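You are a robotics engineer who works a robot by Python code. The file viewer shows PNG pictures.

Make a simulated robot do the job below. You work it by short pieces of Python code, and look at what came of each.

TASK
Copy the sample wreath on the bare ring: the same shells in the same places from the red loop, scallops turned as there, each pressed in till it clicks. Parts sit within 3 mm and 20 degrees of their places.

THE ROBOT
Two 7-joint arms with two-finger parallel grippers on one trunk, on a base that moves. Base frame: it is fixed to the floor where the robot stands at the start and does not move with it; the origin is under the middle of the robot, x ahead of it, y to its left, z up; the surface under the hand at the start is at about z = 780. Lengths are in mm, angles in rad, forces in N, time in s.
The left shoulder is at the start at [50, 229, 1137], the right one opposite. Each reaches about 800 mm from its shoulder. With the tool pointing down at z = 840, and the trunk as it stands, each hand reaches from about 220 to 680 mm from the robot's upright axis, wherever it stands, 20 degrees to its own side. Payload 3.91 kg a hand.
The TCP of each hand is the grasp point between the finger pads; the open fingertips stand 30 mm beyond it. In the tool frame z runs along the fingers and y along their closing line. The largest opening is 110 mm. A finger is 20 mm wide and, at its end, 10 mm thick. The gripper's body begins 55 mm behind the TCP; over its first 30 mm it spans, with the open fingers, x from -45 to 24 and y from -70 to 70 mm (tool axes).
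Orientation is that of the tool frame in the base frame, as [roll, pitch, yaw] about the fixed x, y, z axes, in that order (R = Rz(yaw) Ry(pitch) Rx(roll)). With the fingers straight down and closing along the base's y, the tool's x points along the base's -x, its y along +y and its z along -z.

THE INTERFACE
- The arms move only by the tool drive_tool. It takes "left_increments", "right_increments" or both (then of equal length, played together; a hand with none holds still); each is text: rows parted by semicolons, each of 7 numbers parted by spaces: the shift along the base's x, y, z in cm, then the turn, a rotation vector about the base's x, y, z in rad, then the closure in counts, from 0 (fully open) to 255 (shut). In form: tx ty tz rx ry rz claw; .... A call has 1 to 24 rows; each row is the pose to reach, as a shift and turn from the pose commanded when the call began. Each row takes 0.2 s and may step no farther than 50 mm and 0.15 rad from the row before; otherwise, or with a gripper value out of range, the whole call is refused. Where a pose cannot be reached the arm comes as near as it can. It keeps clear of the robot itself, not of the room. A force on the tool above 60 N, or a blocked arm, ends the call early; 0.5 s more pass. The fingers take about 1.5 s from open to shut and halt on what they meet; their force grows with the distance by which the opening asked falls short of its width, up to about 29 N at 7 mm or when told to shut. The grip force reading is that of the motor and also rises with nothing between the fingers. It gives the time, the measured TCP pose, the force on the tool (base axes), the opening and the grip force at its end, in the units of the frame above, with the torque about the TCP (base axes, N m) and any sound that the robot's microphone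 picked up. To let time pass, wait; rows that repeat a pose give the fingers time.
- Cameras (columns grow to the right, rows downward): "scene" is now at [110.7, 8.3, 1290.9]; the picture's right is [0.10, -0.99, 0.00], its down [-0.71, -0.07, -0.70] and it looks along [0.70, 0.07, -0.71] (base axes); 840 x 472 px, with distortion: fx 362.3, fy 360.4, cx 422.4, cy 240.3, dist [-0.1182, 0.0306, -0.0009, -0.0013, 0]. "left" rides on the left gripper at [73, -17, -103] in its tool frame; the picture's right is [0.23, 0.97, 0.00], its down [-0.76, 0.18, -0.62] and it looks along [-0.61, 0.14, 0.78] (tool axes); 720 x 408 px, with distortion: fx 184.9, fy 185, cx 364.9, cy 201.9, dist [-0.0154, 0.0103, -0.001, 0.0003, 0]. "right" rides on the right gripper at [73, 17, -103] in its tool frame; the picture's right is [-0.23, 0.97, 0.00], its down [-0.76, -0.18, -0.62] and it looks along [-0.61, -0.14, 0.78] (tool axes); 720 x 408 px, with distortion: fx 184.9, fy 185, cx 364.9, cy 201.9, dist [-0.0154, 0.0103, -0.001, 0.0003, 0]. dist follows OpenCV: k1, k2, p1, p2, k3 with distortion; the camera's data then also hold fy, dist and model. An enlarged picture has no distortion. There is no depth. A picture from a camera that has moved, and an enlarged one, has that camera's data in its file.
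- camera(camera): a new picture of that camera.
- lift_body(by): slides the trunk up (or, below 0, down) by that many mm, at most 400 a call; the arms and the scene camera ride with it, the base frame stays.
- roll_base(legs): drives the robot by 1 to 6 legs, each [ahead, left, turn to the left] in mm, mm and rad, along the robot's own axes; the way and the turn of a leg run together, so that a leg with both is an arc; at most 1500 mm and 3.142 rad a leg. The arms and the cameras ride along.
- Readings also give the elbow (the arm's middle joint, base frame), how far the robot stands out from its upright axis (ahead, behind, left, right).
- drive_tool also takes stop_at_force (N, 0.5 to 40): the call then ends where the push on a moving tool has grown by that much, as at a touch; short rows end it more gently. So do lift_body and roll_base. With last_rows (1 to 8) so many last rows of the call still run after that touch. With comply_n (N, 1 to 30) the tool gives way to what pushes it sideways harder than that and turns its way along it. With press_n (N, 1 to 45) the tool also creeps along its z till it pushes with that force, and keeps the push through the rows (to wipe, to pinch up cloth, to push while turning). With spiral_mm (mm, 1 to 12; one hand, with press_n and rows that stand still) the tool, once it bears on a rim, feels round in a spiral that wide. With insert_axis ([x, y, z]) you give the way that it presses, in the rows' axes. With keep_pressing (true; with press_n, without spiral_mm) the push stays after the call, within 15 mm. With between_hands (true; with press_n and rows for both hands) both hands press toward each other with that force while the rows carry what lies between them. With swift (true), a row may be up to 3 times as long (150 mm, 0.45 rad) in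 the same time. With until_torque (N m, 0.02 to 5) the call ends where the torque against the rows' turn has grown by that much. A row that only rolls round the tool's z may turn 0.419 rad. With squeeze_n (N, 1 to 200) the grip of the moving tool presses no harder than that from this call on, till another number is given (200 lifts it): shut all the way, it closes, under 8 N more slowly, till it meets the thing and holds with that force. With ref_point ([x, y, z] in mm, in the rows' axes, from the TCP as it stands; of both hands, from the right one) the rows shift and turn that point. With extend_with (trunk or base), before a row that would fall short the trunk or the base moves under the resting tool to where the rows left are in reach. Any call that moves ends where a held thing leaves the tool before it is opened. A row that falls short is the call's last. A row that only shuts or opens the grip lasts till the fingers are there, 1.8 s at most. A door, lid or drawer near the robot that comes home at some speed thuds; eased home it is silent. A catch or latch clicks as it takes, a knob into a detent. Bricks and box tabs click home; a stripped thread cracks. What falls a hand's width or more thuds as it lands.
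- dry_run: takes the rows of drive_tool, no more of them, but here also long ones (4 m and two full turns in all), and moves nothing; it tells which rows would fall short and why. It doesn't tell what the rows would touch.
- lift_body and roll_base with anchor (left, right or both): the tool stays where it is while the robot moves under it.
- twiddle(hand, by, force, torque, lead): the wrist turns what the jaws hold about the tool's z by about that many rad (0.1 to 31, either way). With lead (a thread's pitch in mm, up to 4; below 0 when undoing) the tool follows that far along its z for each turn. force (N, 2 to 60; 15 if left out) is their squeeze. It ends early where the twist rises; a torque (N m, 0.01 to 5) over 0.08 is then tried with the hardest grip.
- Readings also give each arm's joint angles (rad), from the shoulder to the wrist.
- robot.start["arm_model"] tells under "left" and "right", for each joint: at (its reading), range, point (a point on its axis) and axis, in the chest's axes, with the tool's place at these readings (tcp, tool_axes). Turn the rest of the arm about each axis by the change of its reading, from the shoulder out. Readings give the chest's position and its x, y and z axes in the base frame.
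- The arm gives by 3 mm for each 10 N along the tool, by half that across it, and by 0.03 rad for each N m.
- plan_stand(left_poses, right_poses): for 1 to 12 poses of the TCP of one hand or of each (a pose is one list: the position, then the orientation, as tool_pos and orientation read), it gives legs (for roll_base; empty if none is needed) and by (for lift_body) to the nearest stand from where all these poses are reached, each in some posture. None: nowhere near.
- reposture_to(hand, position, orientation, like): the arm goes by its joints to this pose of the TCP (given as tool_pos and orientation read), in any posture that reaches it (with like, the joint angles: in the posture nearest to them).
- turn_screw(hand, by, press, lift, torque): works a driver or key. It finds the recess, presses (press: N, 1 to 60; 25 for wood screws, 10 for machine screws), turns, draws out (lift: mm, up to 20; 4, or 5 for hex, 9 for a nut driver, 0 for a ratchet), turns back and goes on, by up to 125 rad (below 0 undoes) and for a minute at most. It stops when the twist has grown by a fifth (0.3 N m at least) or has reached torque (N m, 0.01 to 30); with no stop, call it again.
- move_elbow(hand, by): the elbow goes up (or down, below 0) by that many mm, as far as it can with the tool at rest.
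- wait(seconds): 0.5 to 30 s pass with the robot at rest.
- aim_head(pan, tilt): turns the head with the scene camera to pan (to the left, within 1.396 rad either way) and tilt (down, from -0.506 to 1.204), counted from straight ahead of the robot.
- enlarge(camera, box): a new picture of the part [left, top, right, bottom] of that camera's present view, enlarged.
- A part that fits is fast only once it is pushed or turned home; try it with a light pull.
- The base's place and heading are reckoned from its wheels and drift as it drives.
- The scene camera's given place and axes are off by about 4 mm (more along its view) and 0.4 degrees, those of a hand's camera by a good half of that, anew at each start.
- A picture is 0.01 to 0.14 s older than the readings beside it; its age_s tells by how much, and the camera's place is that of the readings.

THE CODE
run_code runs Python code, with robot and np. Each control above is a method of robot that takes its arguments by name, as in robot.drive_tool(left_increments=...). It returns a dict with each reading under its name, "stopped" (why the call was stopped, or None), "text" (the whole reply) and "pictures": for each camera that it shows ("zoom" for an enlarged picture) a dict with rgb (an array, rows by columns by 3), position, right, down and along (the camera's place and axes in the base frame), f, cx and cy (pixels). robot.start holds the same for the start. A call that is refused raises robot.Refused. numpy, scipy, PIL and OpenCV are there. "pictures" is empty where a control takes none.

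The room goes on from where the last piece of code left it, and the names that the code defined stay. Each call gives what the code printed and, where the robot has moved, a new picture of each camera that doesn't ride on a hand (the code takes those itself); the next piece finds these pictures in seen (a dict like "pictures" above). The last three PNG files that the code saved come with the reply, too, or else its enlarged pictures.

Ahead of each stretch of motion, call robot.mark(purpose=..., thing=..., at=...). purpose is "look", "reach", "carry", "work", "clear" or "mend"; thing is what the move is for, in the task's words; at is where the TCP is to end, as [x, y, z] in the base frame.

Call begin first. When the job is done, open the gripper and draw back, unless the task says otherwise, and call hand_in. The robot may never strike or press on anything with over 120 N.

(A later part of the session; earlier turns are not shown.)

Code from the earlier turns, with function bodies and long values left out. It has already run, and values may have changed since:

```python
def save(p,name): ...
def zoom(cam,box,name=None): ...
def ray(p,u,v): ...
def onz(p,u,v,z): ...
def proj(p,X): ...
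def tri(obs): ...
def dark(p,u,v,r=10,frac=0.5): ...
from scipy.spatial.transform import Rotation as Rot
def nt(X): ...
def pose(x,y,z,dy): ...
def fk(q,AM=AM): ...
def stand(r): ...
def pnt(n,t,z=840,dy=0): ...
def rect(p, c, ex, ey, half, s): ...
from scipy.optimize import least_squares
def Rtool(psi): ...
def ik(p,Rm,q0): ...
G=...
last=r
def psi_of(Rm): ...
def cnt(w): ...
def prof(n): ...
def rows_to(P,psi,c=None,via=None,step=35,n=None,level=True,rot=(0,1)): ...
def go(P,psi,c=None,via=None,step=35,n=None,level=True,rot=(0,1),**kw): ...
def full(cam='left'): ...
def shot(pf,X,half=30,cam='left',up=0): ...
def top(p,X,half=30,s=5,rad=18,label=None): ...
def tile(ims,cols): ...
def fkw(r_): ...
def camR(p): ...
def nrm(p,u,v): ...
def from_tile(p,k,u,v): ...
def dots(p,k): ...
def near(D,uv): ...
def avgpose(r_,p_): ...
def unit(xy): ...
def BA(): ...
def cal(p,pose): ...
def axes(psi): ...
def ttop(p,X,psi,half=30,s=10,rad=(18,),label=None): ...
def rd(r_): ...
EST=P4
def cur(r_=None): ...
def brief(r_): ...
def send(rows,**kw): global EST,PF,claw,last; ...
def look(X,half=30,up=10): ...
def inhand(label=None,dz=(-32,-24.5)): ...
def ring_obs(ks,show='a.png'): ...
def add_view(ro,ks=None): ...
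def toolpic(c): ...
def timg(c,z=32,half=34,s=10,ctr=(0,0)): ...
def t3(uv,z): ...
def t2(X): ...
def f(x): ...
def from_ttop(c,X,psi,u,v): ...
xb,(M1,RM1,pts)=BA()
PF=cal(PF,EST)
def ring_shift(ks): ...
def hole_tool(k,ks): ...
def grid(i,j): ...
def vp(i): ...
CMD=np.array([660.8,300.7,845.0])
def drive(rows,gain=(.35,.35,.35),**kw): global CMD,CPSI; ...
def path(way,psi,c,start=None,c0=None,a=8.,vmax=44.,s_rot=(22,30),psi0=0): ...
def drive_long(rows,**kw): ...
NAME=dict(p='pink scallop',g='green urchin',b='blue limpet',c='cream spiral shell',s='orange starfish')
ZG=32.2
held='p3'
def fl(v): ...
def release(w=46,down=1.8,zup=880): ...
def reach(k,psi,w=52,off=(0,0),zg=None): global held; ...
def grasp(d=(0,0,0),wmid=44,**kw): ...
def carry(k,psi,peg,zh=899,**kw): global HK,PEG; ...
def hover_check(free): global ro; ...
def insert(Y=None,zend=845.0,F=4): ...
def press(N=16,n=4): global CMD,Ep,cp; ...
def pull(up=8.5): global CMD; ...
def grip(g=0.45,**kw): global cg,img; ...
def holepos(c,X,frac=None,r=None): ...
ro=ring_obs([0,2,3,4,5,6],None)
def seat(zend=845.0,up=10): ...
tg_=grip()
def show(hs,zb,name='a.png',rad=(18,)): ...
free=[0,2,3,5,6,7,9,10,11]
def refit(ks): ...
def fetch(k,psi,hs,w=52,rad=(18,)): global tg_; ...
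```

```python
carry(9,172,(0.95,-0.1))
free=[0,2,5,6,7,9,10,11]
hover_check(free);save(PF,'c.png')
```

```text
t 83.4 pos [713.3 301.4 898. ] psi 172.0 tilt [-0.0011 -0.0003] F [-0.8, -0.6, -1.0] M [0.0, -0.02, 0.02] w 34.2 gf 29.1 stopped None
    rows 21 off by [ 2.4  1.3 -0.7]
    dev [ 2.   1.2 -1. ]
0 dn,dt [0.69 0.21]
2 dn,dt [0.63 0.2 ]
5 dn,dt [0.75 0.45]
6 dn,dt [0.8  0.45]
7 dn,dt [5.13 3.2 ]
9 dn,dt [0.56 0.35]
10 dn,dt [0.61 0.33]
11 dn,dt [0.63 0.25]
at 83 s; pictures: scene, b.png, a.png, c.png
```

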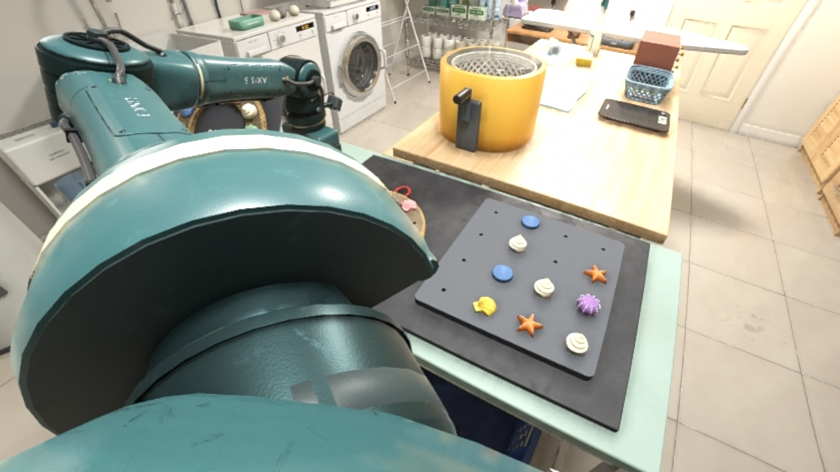

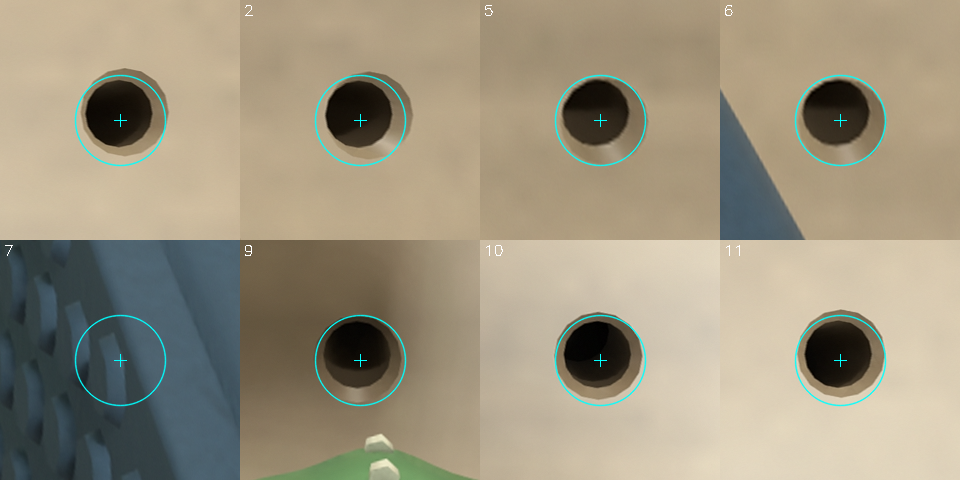

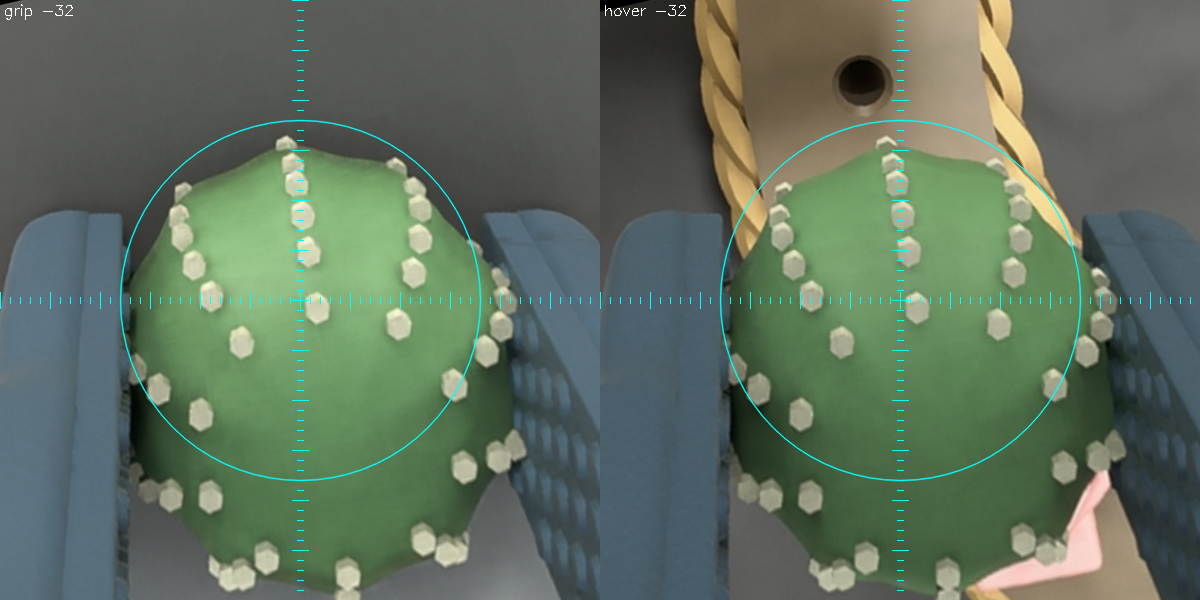

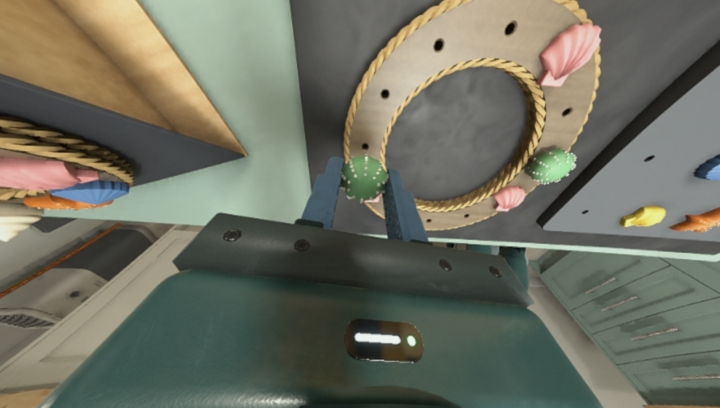

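```python
refit([0,2,5,6,9,10,11])
seat(845.0,up=9.5)
```

```text
ring moved [0.6875 0.144  0.0263 0.    ] cost 1.0
t 86.5 pos [712.5 299.6 846.5] psi 172.0 tilt [-0.0022  0.001 ] F [0.1, 0.9, -0.1] M [0.04, -0.01, 0.01] w 34.2 gf 28.5 stopped None
    rows 14 off by [-0.7 -1.4  2.1]
    dev [ 0.6 -0.6  1.5]
    to target [ 0.6 -0.6]
t 87.6 pos [712.1 300.4 842.8] psi 172.1 tilt [0.0018 0.001 ] F [-1.1, 2.8, 18.0] M [-0.03, 0.15, -0.04] w 34.2 gf 28.9 stopped None
  > heard: snap
    rows 4 off by [-0.4  0.8 -3.7]
t 88.6 pos [712.6 298.2 844. ] psi 171.9 tilt [-0.0004  0.004 ] F [0.2, 1.1, -2.2] M [0.1, -0.04, -0.01] w 34.2 gf 29.0 stopped None
    rows 3 off by [ 0.5 -2.2 -8.3]
rose [ 0.5 -2.2  1.2]
at 89 s; pictures: scene, b.png, a.png
```

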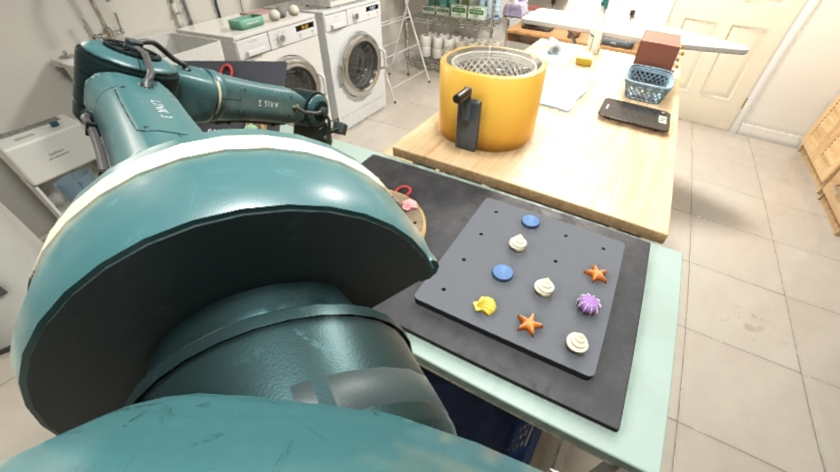

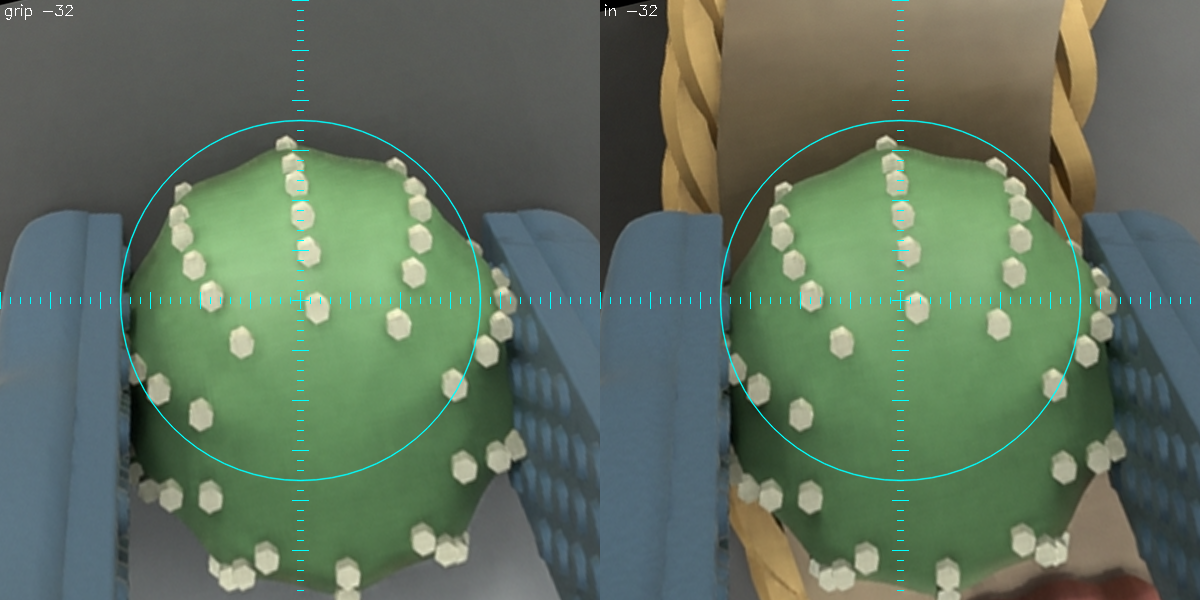

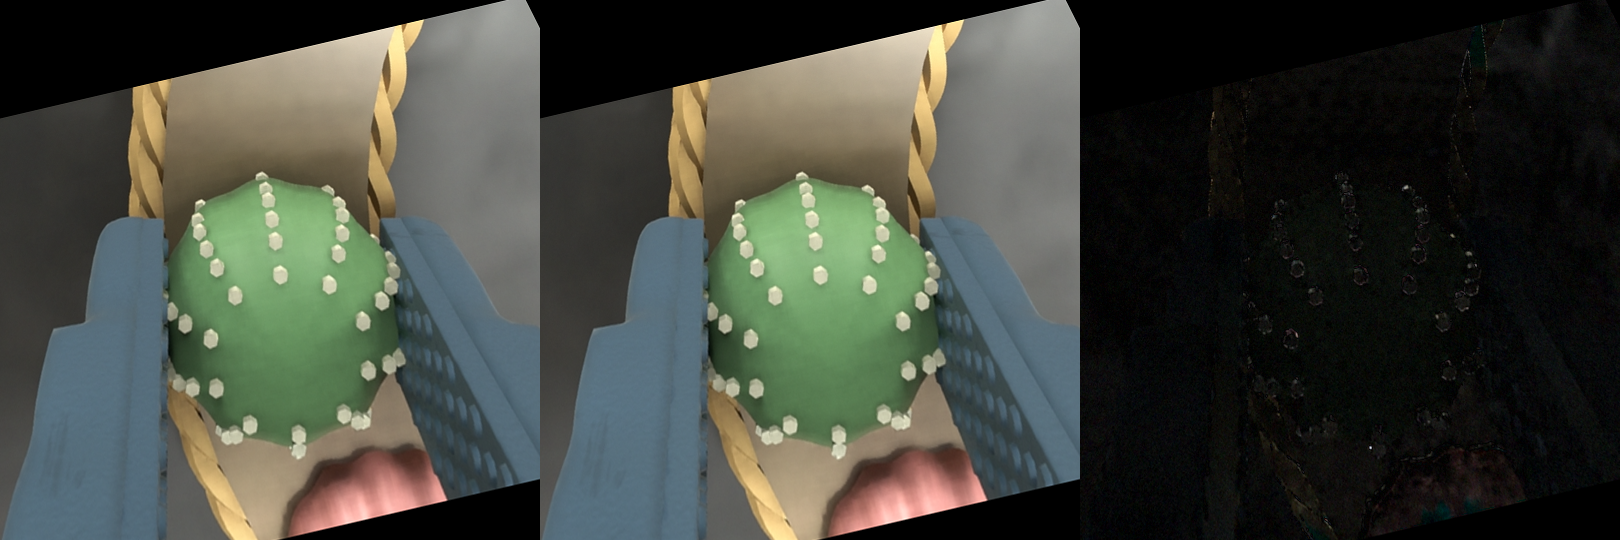

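```python
fetch('b1',157,(0,9),rad=(18.3,))
```

```text
t 89.3 pos [712.7 298.6 842.9] psi 171.9 tilt [0.001  0.0031] F [-0.2, 0.1, -0.1] M [-0.01, 0.0, 0.02] w 45.9 gf 0.1 stopped None
    rows 2 off by [0.1 0.4 0.6]
    dev [ 0.6 -1.5  0.2]
t 93.0 pos [ 764.7 -125.2  837. ] psi 157.0 tilt [-0.0062  0.0029] F [-0.5, -0.8, 0.4] M [0.0, 0.03, 0.01] w 51.9 gf 0.0 stopped None
    rows 17 off by [-1.2 -0.4 -0.9]
    dev [-0.8 -1.6 -0.8]
before [-0.2 -1.8 31.4] [1.222, 0.956, -1.347, 1.07, -1.712, 1.424, 0.253]
t 94.5 pos [ 764.9 -124.5  837.3] psi 157.0 tilt [-0.003   0.0048] F [-0.2, 0.2, 0.6] M [-0.01, -0.03, 0.0] w 35.2 gf 28.8 stopped None
    rows 3 off by [-0.1  0.1  0. ]
    dev [-0.6 -0.9 -0.5]
tray hole in tool [ 0.  -1.  31.7]
at 95 s; pictures: scene, a.png
```

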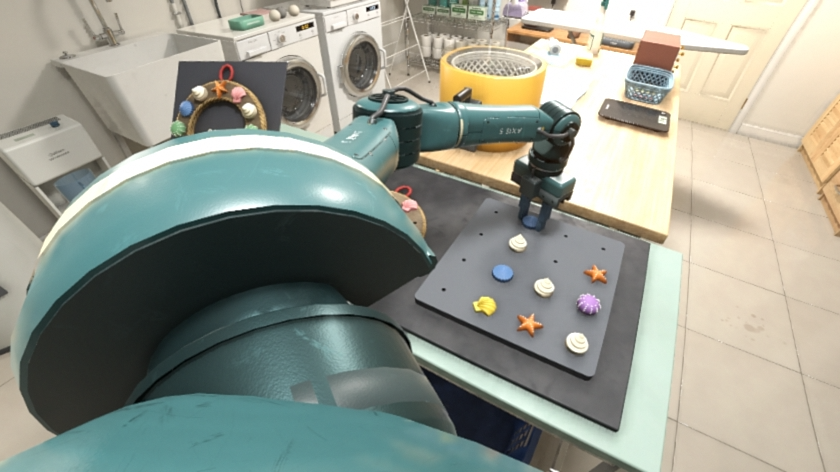

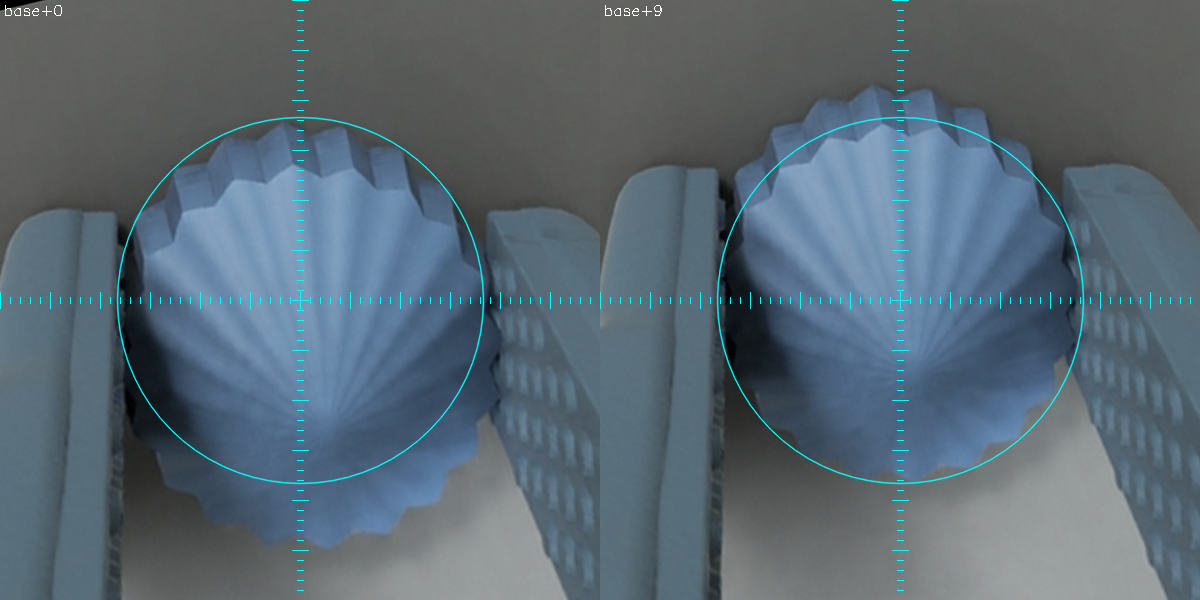

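```python
RS=np.array([0,-1.,0])
carry(10,146,(-0.15,0));RS=np.zeros(3)
free=[0,2,5,6,7,10,11]
hover_check(free)
```

```text
t 98.2 pos [756.2 272.7 899.8] psi 145.7 tilt [ 0.002  -0.0003] F [0.0, 0.3, 0.9] M [-0.02, 0.01, -0.04] w 35.2 gf 28.8 stopped None
    rows 17 off by [-0.6  1.3  1.1]
    dev [-1.   0.7  0.8]
0 dn,dt [-0.21 -1.87]
2 dn,dt [-0.59 -1.77]
5 dn,dt [-0.29 -0.94]
6 dn,dt [ 0.   -0.88]
7 dn,dt [ 0.18 -0.99]
10 dn,dt [ 0.  -1.4]
11 dn,dt [-0.05 -1.68]
at 98 s; pictures: scene, b.png, a.png
```

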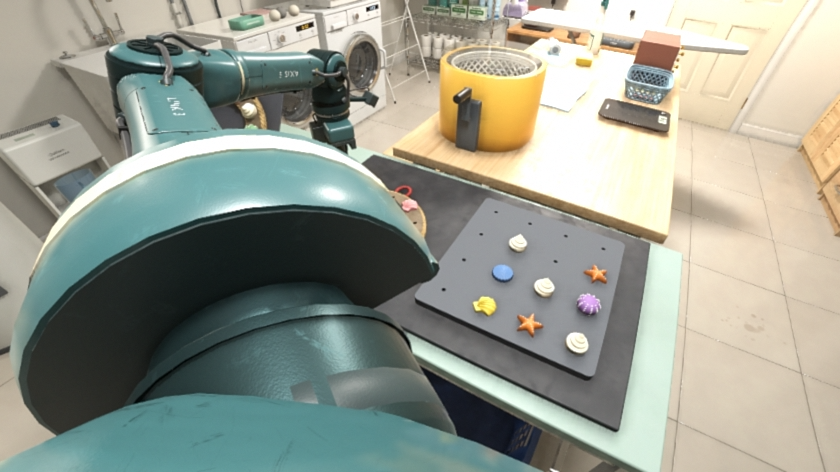

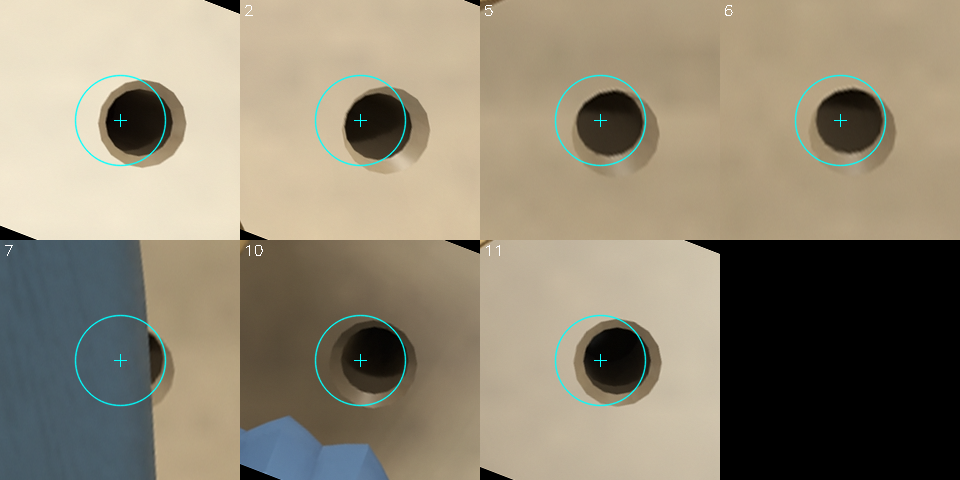

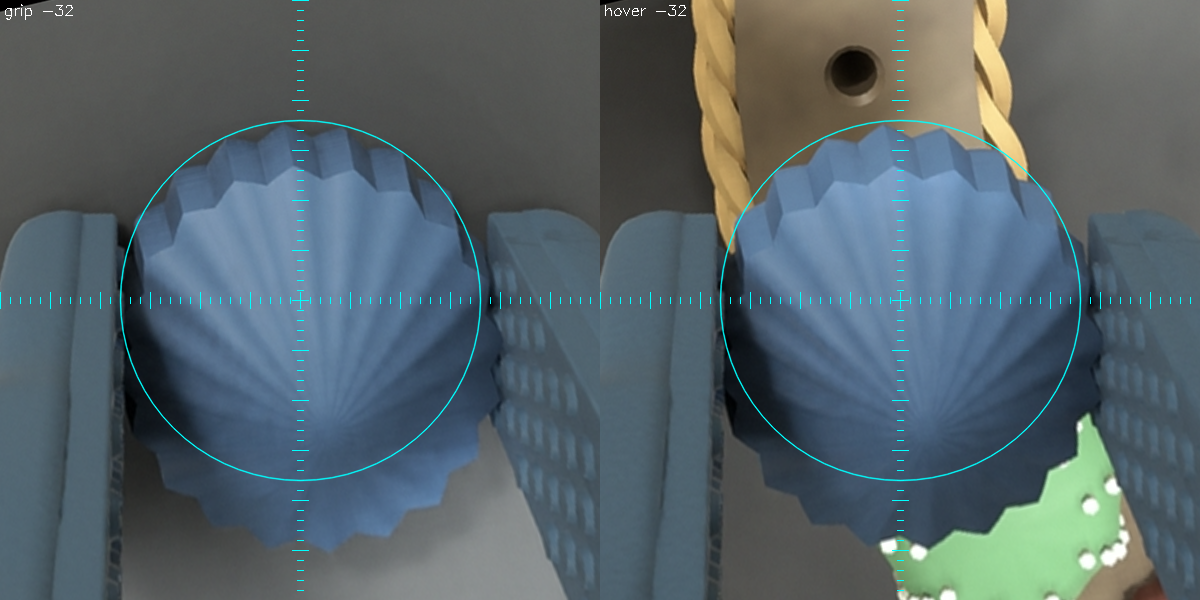

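```python
refit([0,2,5,6,10,11])
seat(845.0,up=9.5)
```

```text
ring moved [-0.5809 -1.1779  0.0951 -0.0035] cost 2.0
t 101.5 pos [756.8 270.6 844.2] psi 145.7 tilt [0.0018 0.0009] F [-0.1, -0.4, 0.1] M [0.03, 0.0, 0.02] w 35.2 gf 29.3 stopped None
    rows 14 off by [ 0.6 -1.3 -1.3]
    dev [ 0.  -0.8 -0.8]
    to target [ 0.  -0.8]
t 102.5 pos [757.9 271.  843.3] psi 145.8 tilt [ 0.004  -0.0033] F [0.1, 1.1, 14.9] M [-0.04, 0.11, -0.02] w 35.2 gf 28.8 stopped None
  > heard: snap
    rows 4 off by [ 1.2  0.4 -0.9]
t 103.4 pos [757.7 271.  844.4] psi 145.7 tilt [0.001  0.0008] F [-0.6, -0.5, -2.6] M [0.02, -0.07, 0.01] w 35.2 gf 28.9 stopped None
    rows 3 off by [-0.2  0.  -8.5]
rose [-0.2  0.   1. ]
at 103 s; pictures: scene, b.png, a.png
```

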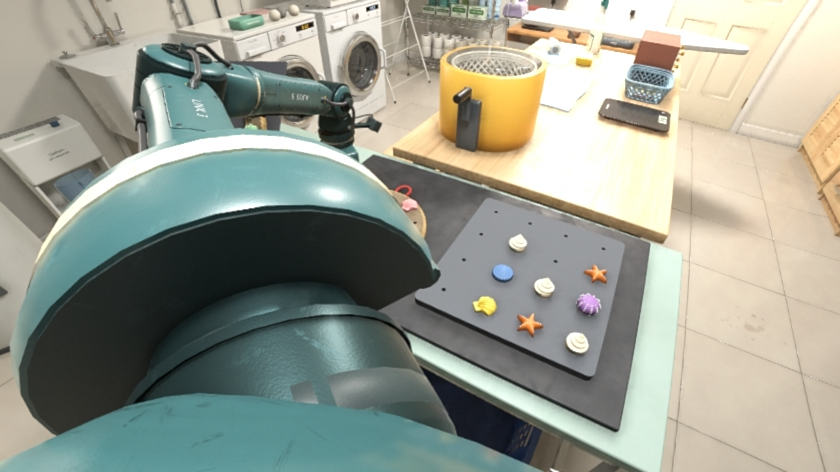

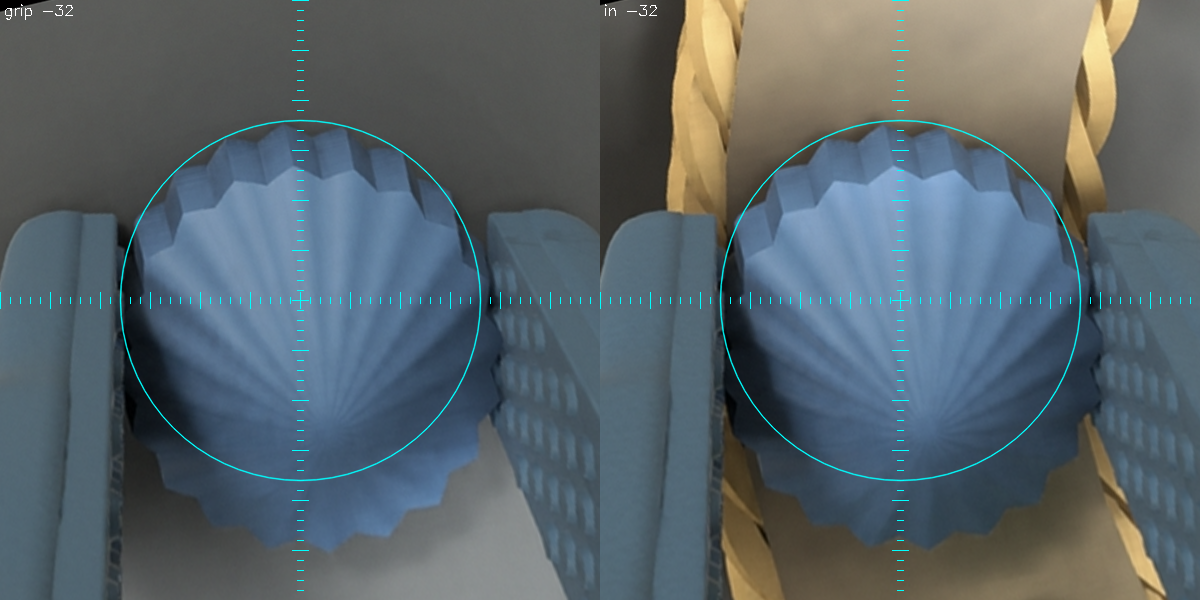

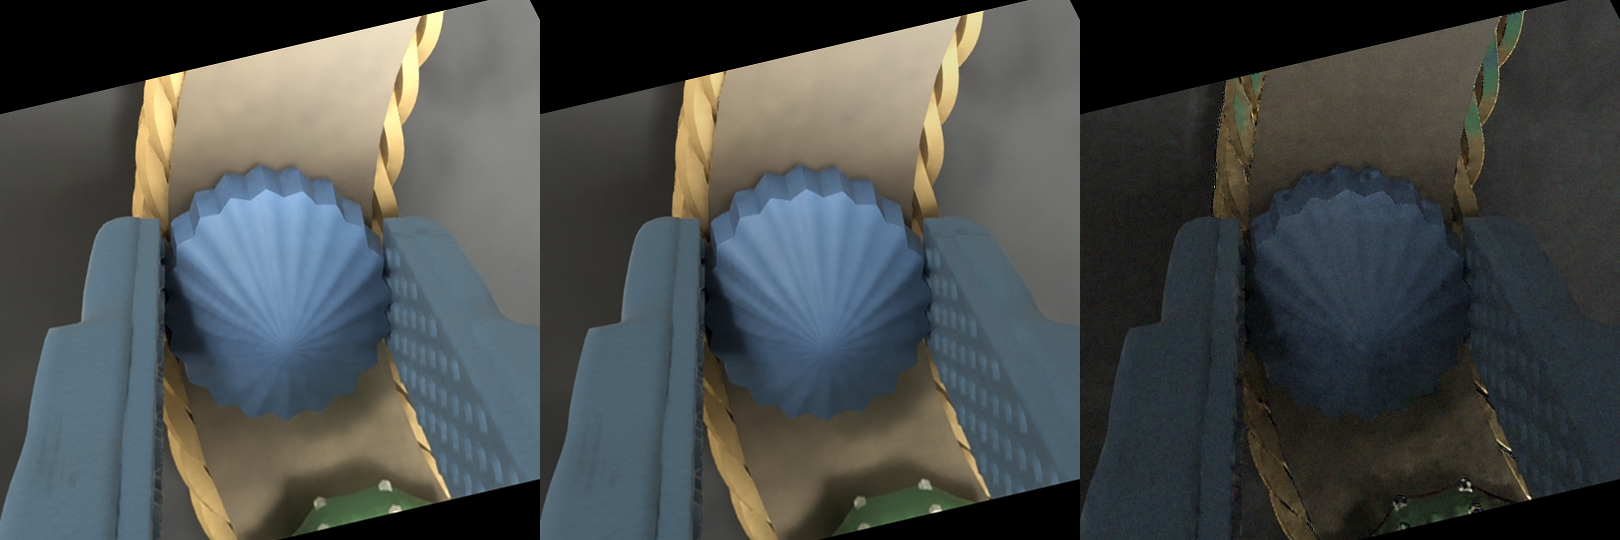

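```python
fetch('c1',132,(0,30),rad=(16,))
```

```text
t 104.1 pos [757.7 271.2 844.6] psi 145.7 tilt [0.0018 0.0013] F [0.6, -0.2, -0.6] M [-0.01, 0.0, -0.02] w 46.1 gf 0.1 stopped None
    rows 2 off by [0.  0.2 1.8]
    dev [ 1.  -0.1  1.3]
t 107.7 pos [ 689.5 -100.8  837. ] psi 131.8 tilt [0.0002 0.0051] F [-0.9, -0.3, 0.7] M [0.0, 0.01, -0.02] w 52.0 gf 0.0 stopped None
    rows 16 off by [ 0.   0.1 -1.5]
    dev [ 0.8  0.  -0.8]
before [-0.2  0.8 31.4] [1.14, 1.162, -1.34, 1.531, -1.735, 1.401, 0.077]
t 109.2 pos [ 689.1 -100.9  837.8] psi 131.8 tilt [-0.0006  0.0008] F [0.1, -0.1, -0.4] M [-0.01, -0.02, -0.01] w 30.8 gf 28.5 stopped None
    rows 3 off by [-0.2 -0.1  0.5]
    dev [ 0.3 -0.1 -0. ]
tray hole in tool [-0.2  0.3 32.2]
at 109 s; pictures: scene, a.png
```

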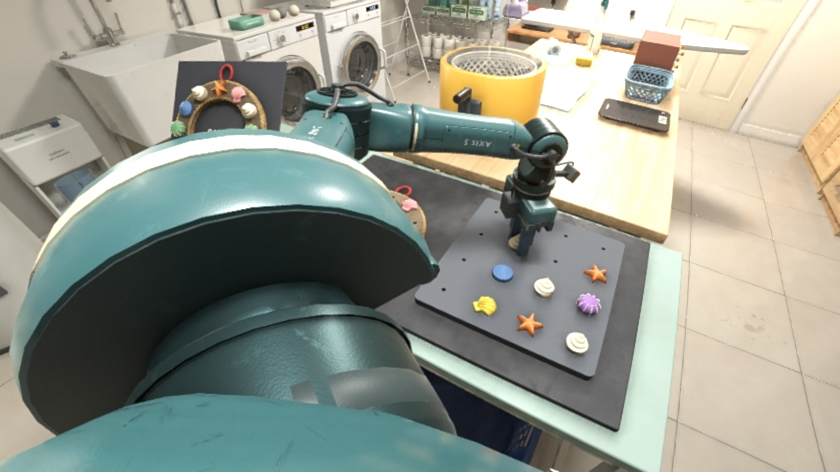

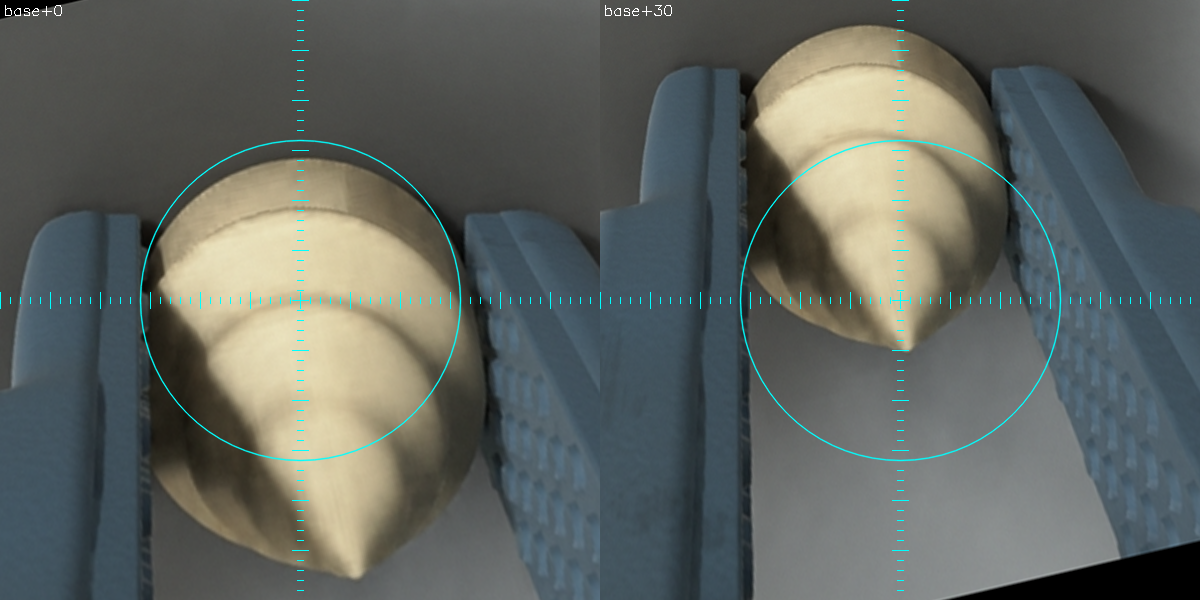

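```python
def reach(k,psi,w=52,off=(0,0),zg=None):
    global held
    ex,ey=axes(psi);X=grid(*G[k])+[0,0,zg or ZG]+OFF[0]*ex+OFF[1]*ey;held=k
    robot.mark(purpose="reach",thing=NAME[k[0]],at=fl(X))
    return drive_long(path([np.r_[CMD[:2],902],np.r_[X[:2],897],X],psi,cnt(w)))
OFF=(0,0)
carry(11,120,(-0.2,-0.2),zh=904)
free=[0,2,5,6,7,11]
hover_check(free)
```

```text
t 112.9 pos [783.2 225.1 903. ] psi 120.1 tilt [0.0005 0.0009] F [0.1, 0.1, -0.6] M [0.01, 0.02, 0.0] w 30.8 gf 28.6 stopped None
    rows 16 off by [ 1.8 -0.7 -1. ]
    dev [ 2.  -0.8 -1. ]
0 dn,dt [0.65 0.2 ]
2 dn,dt [0.59 0.57]
5 dn,dt [1.4  0.78]
6 dn,dt [1.67 0.6 ]
7 dn,dt [1.7  0.28]
11 dn,dt [0.75 0.06]
at 113 s; pictures: scene, b.png, a.png
```

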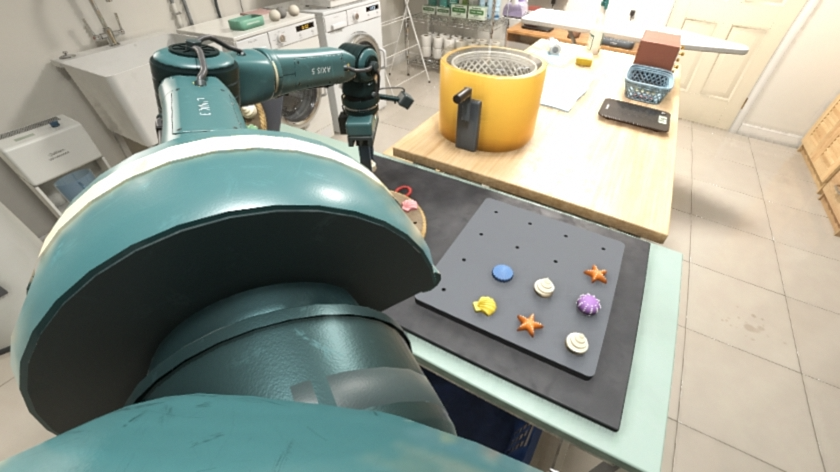

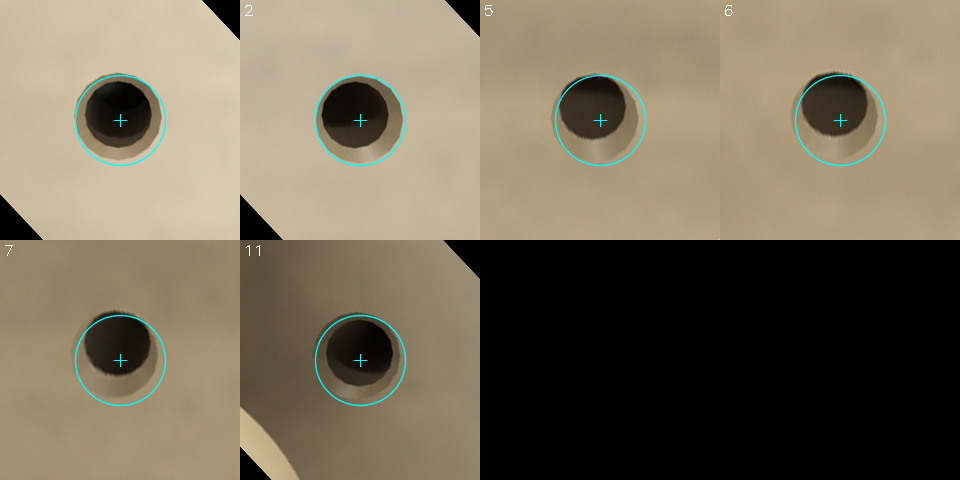

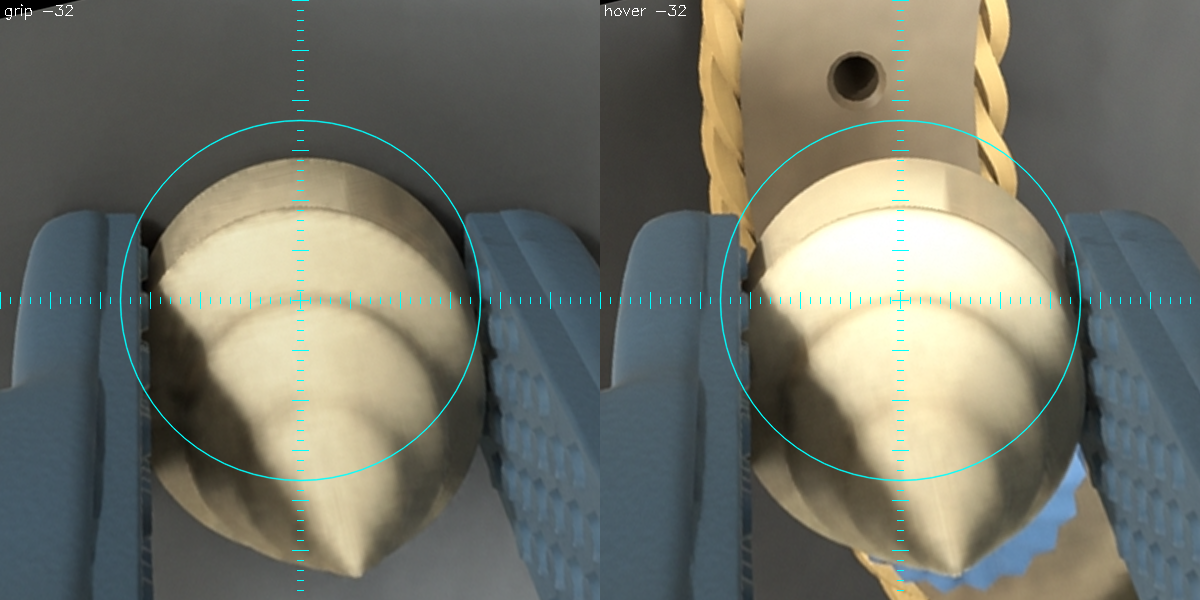

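```python
PEG=np.array([-0.6,-0.1])
refit([0,2,5,6,7,11])
seat(845.3,up=9.5)
ro=ring_obs([0,2],None);t=hole_tool(11,[0,2])
```

```text
ring moved [ 0.5627  0.2867 -0.8513 -0.0017] cost 1.4
t 116.2 pos [781.2 226.6 845.3] psi 120.2 tilt [ 0.0012 -0.0001] F [0.4, -1.0, 0.4] M [0.0, -0.01, 0.01] w 30.8 gf 29.3 stopped None
    rows 15 off by [-2.1  1.4  0.6]
    dev [-0.7  0.9 -0. ]
    to target [-0.7  0.9]
t 117.2 pos [781.7 225.4 843.7] psi 120.2 tilt [ 0.0078 -0.0014] F [-1.7, -1.4, 16.7] M [0.03, 0.05, -0.02] w 30.8 gf 29.1 stopped None
  > heard: snap
    rows 4 off by [ 0.5 -1.1 -1.6]
t 118.0 pos [781.8 225.9 843.3] psi 120.2 tilt [0.0033 0.0011] F [-1.1, 0.4, -1.6] M [0.02, -0.14, 0.03] w 30.8 gf 28.9 stopped None
    rows 3 off by [  0.1   0.5 -10. ]
rose [ 0.1  0.5 -0.5]
0 dn,dt [-0.27  0.19]
2 dn,dt [-0.22 -0.24]
0 dn,dt [-0.27  0.19]
2 dn,dt [-0.22 -0.24]
shift [-0.04  0.09  0.38] hole in tool [-0.38 -0.07 32.37]
at 118 s; pictures: scene, b.png, a.png
```

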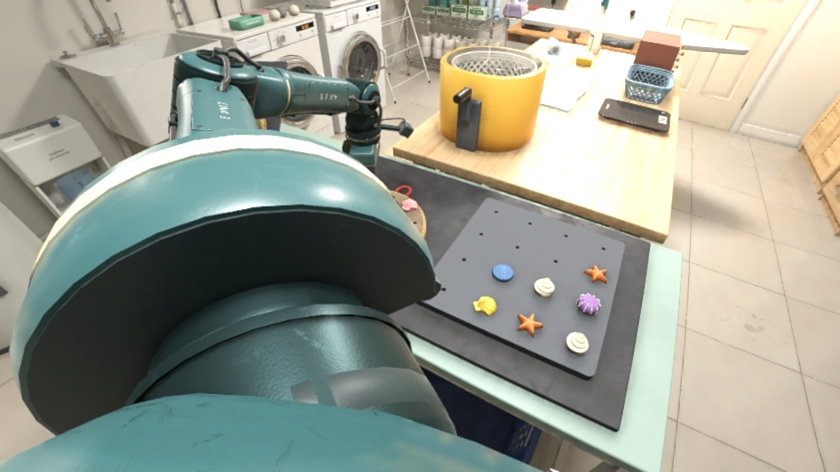

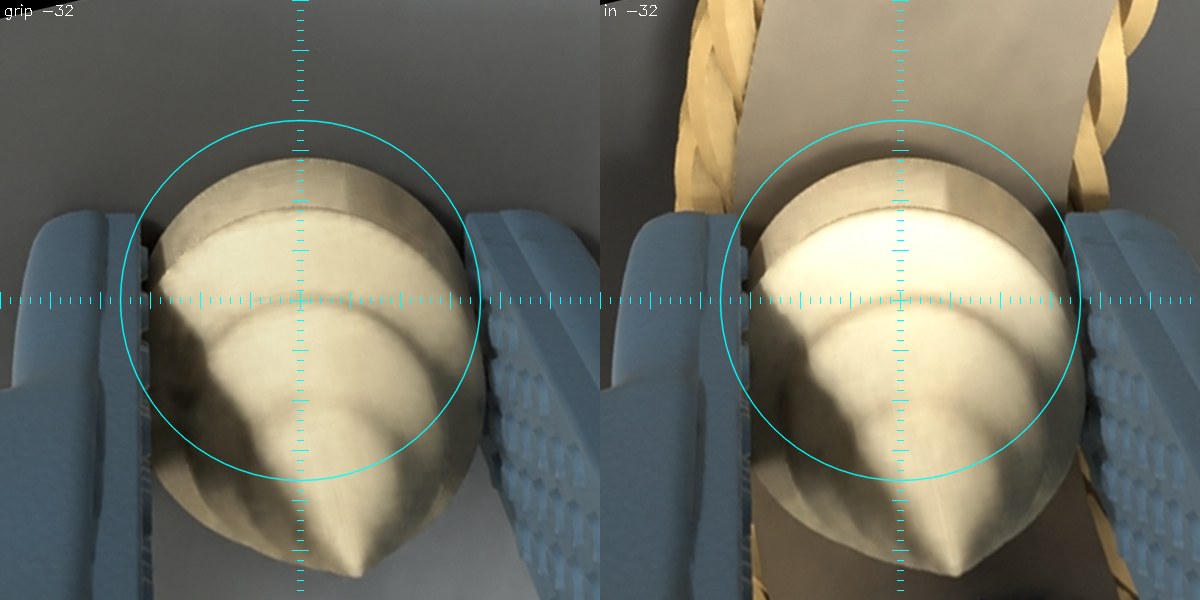

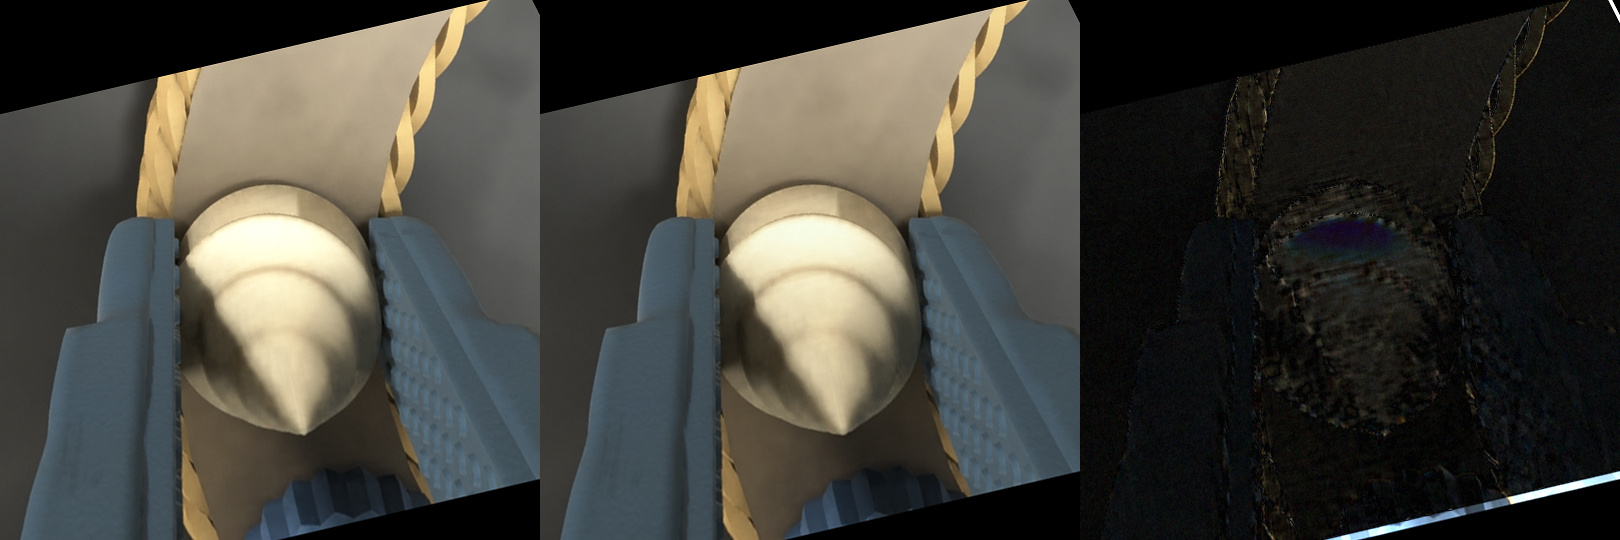

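```python
fetch('b2',120,(0,9),rad=(18,))
```

```text
t 118.8 pos [782.  226.  843.4] psi 119.7 tilt [0.0051 0.0014] F [0.3, -0.5, -0.5] M [-0.02, -0.02, -0.03] w 46.6 gf 0.1 stopped None
    rows 2 off by [0.2 0.1 0.4]
    dev [0.2 0.2 0.1]
t 122.4 pos [613.2 -79.2 838.3] psi 119.7 tilt [0.0003 0.0022] F [-0.8, 0.0, -0.3] M [0.0, 0.0, -0.02] w 52.4 gf 0.0 stopped None
    rows 16 off by [ 0.9 -1.2  0.4]
    dev [ 1.  -1.   0.5]
before [-1.2  0.8 32.7] [0.997, 1.302, -1.262, 1.89, -1.791, 1.386, 0.087]
t 123.8 pos [611.9 -78.7 837.8] psi 119.7 tilt [-0.0005  0.0016] F [-0.3, 1.0, 0.7] M [-0.02, 0.01, 0.01] w 34.6 gf 28.4 stopped None
    rows 3 off by [-0.8  0.1 -0.3]
    dev [-0.2 -0.5 -0. ]
tray hole in tool [-0.4 -0.3 32.2]
at 124 s; pictures: scene, a.png
```

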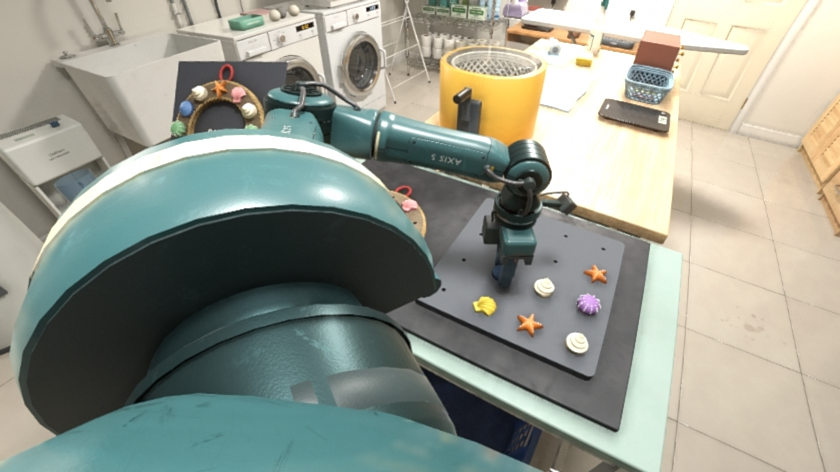

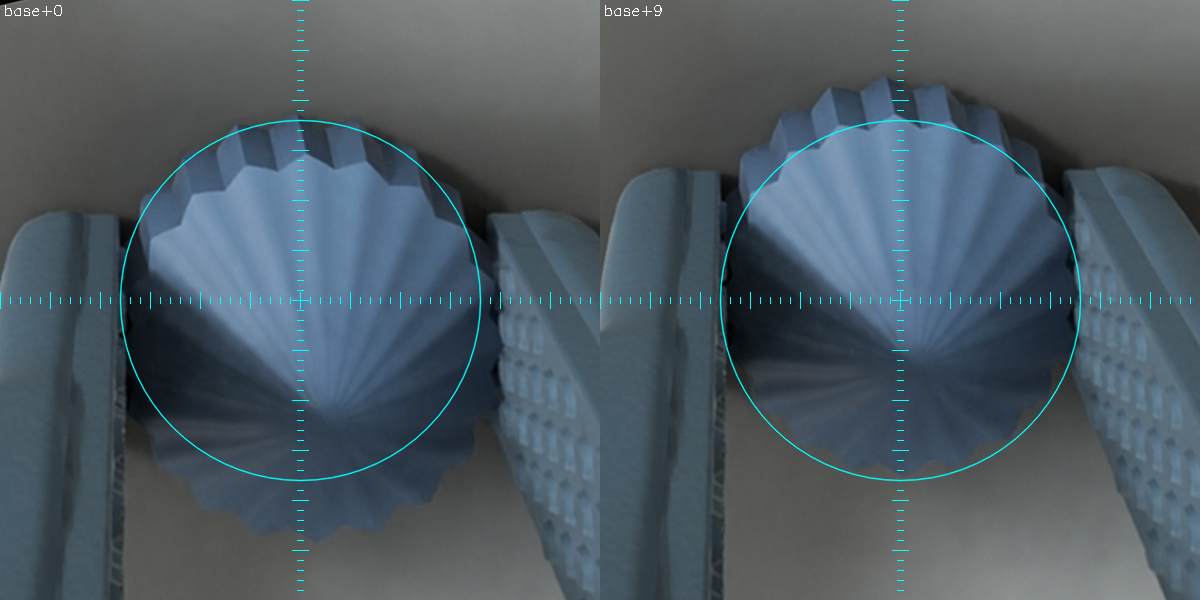

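```python
carry(5,116,(0.5,0),zh=902)
free=[0,2,5,6,7]
hover_check(free)
```

```text
t 127.1 pos [588.1 180.  902.2] psi 116.0 tilt [-0.0001  0.0029] F [-0.4, -0.5, -0.1] M [-0.03, 0.02, 0.02] w 34.6 gf 28.9 stopped None
    rows 14 off by [ 0.8 -0.3  0.2]
    dev [ 0.7 -0.7  0.2]
0 dn,dt [ 1.46 -0.49]
5 dn,dt [ 0.71 -1.06]
6 dn,dt [ 5.97 -0.42]
7 dn,dt [ 5.84 -2.42]
at 127 s; pictures: scene, b.png, a.png
```

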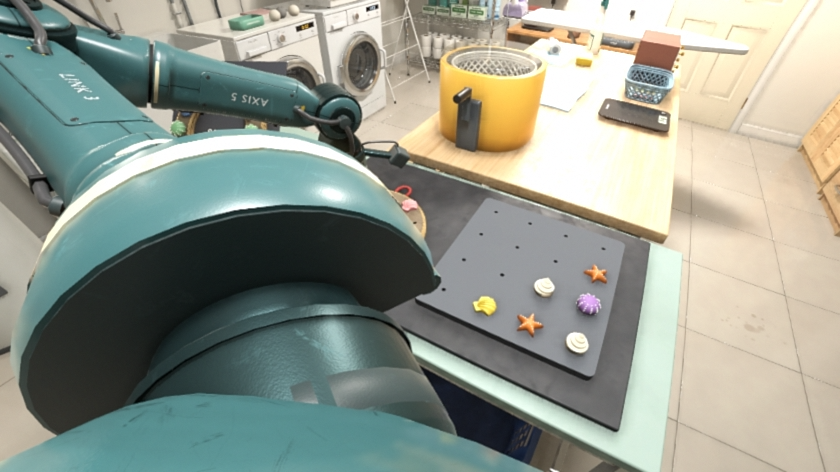

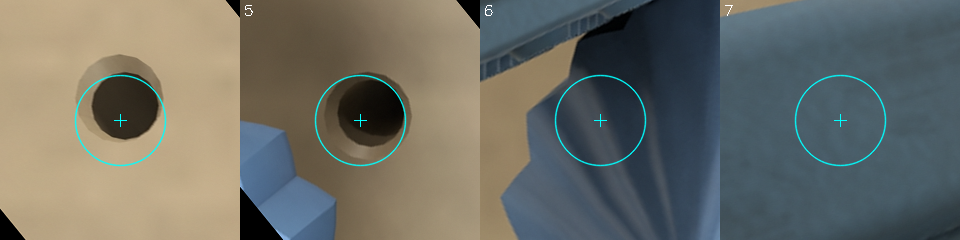

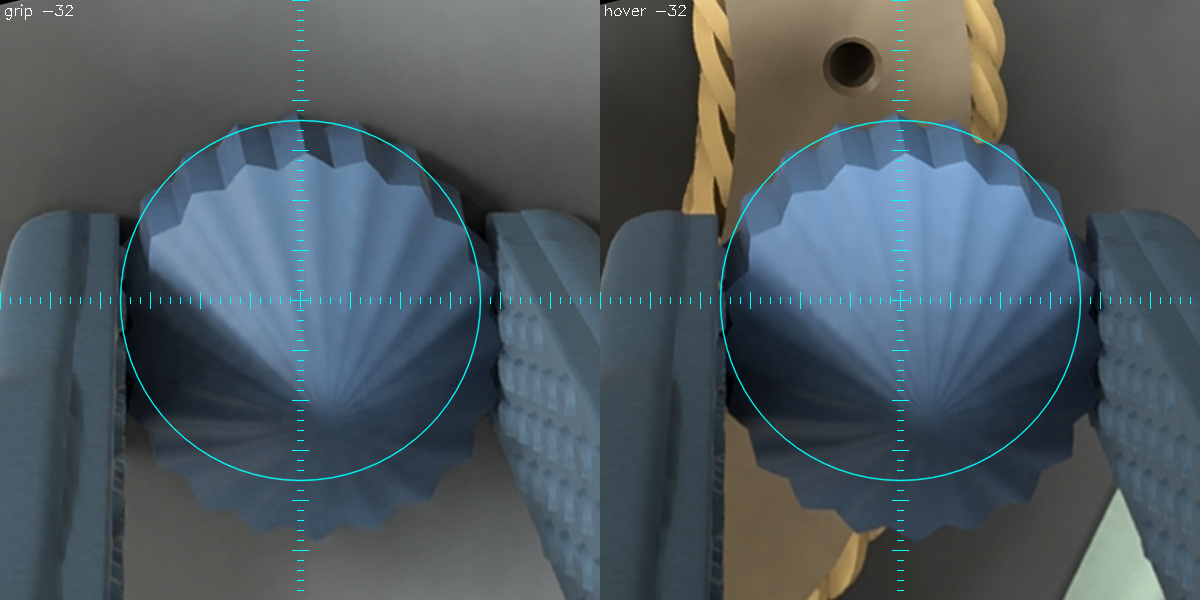

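```python
refit([0,5])
seat(845.3,up=9.5)
print(last['left_joint angles'],last['left_elbow'])
```

```text
ring moved [ 0.4574 -1.3212  0.7671  0.0018] cost 0.7
t 130.2 pos [587.7 180.1 845.6] psi 115.9 tilt [-0.0008  0.0039] F [-1.0, 0.1, -0.2] M [0.02, 0.02, 0.03] w 34.6 gf 28.7 stopped None
    rows 14 off by [-0.6  1.4  0.2]
    dev [-0.2  0.9  0.3]
    to target [-0.2  0.9]
t 131.2 pos [586.8 180.5 843. ] psi 115.9 tilt [0.0011 0.0034] F [-0.8, 2.4, 16.4] M [-0.03, 0.19, -0.03] w 34.6 gf 29.2 stopped None
  > heard: snap
    rows 4 off by [-0.9  0.4 -2.6]
t 132.2 pos [588.3 179.2 845.8] psi 116.0 tilt [-0.0115  0.0022] F [0.5, -0.4, -2.8] M [-0.09, 0.32, 0.01] w 34.6 gf 28.8 stopped None
    rows 3 off by [ 1.5 -1.4 -6.7]
rose [ 1.5 -1.4  2.8]
[0.976, 2.068, -1.595, 2.065, -1.573, 0.963, -0.572] [410.1, 349.1, 1208.9]
at 132 s; pictures: scene, b.png, a.png
```

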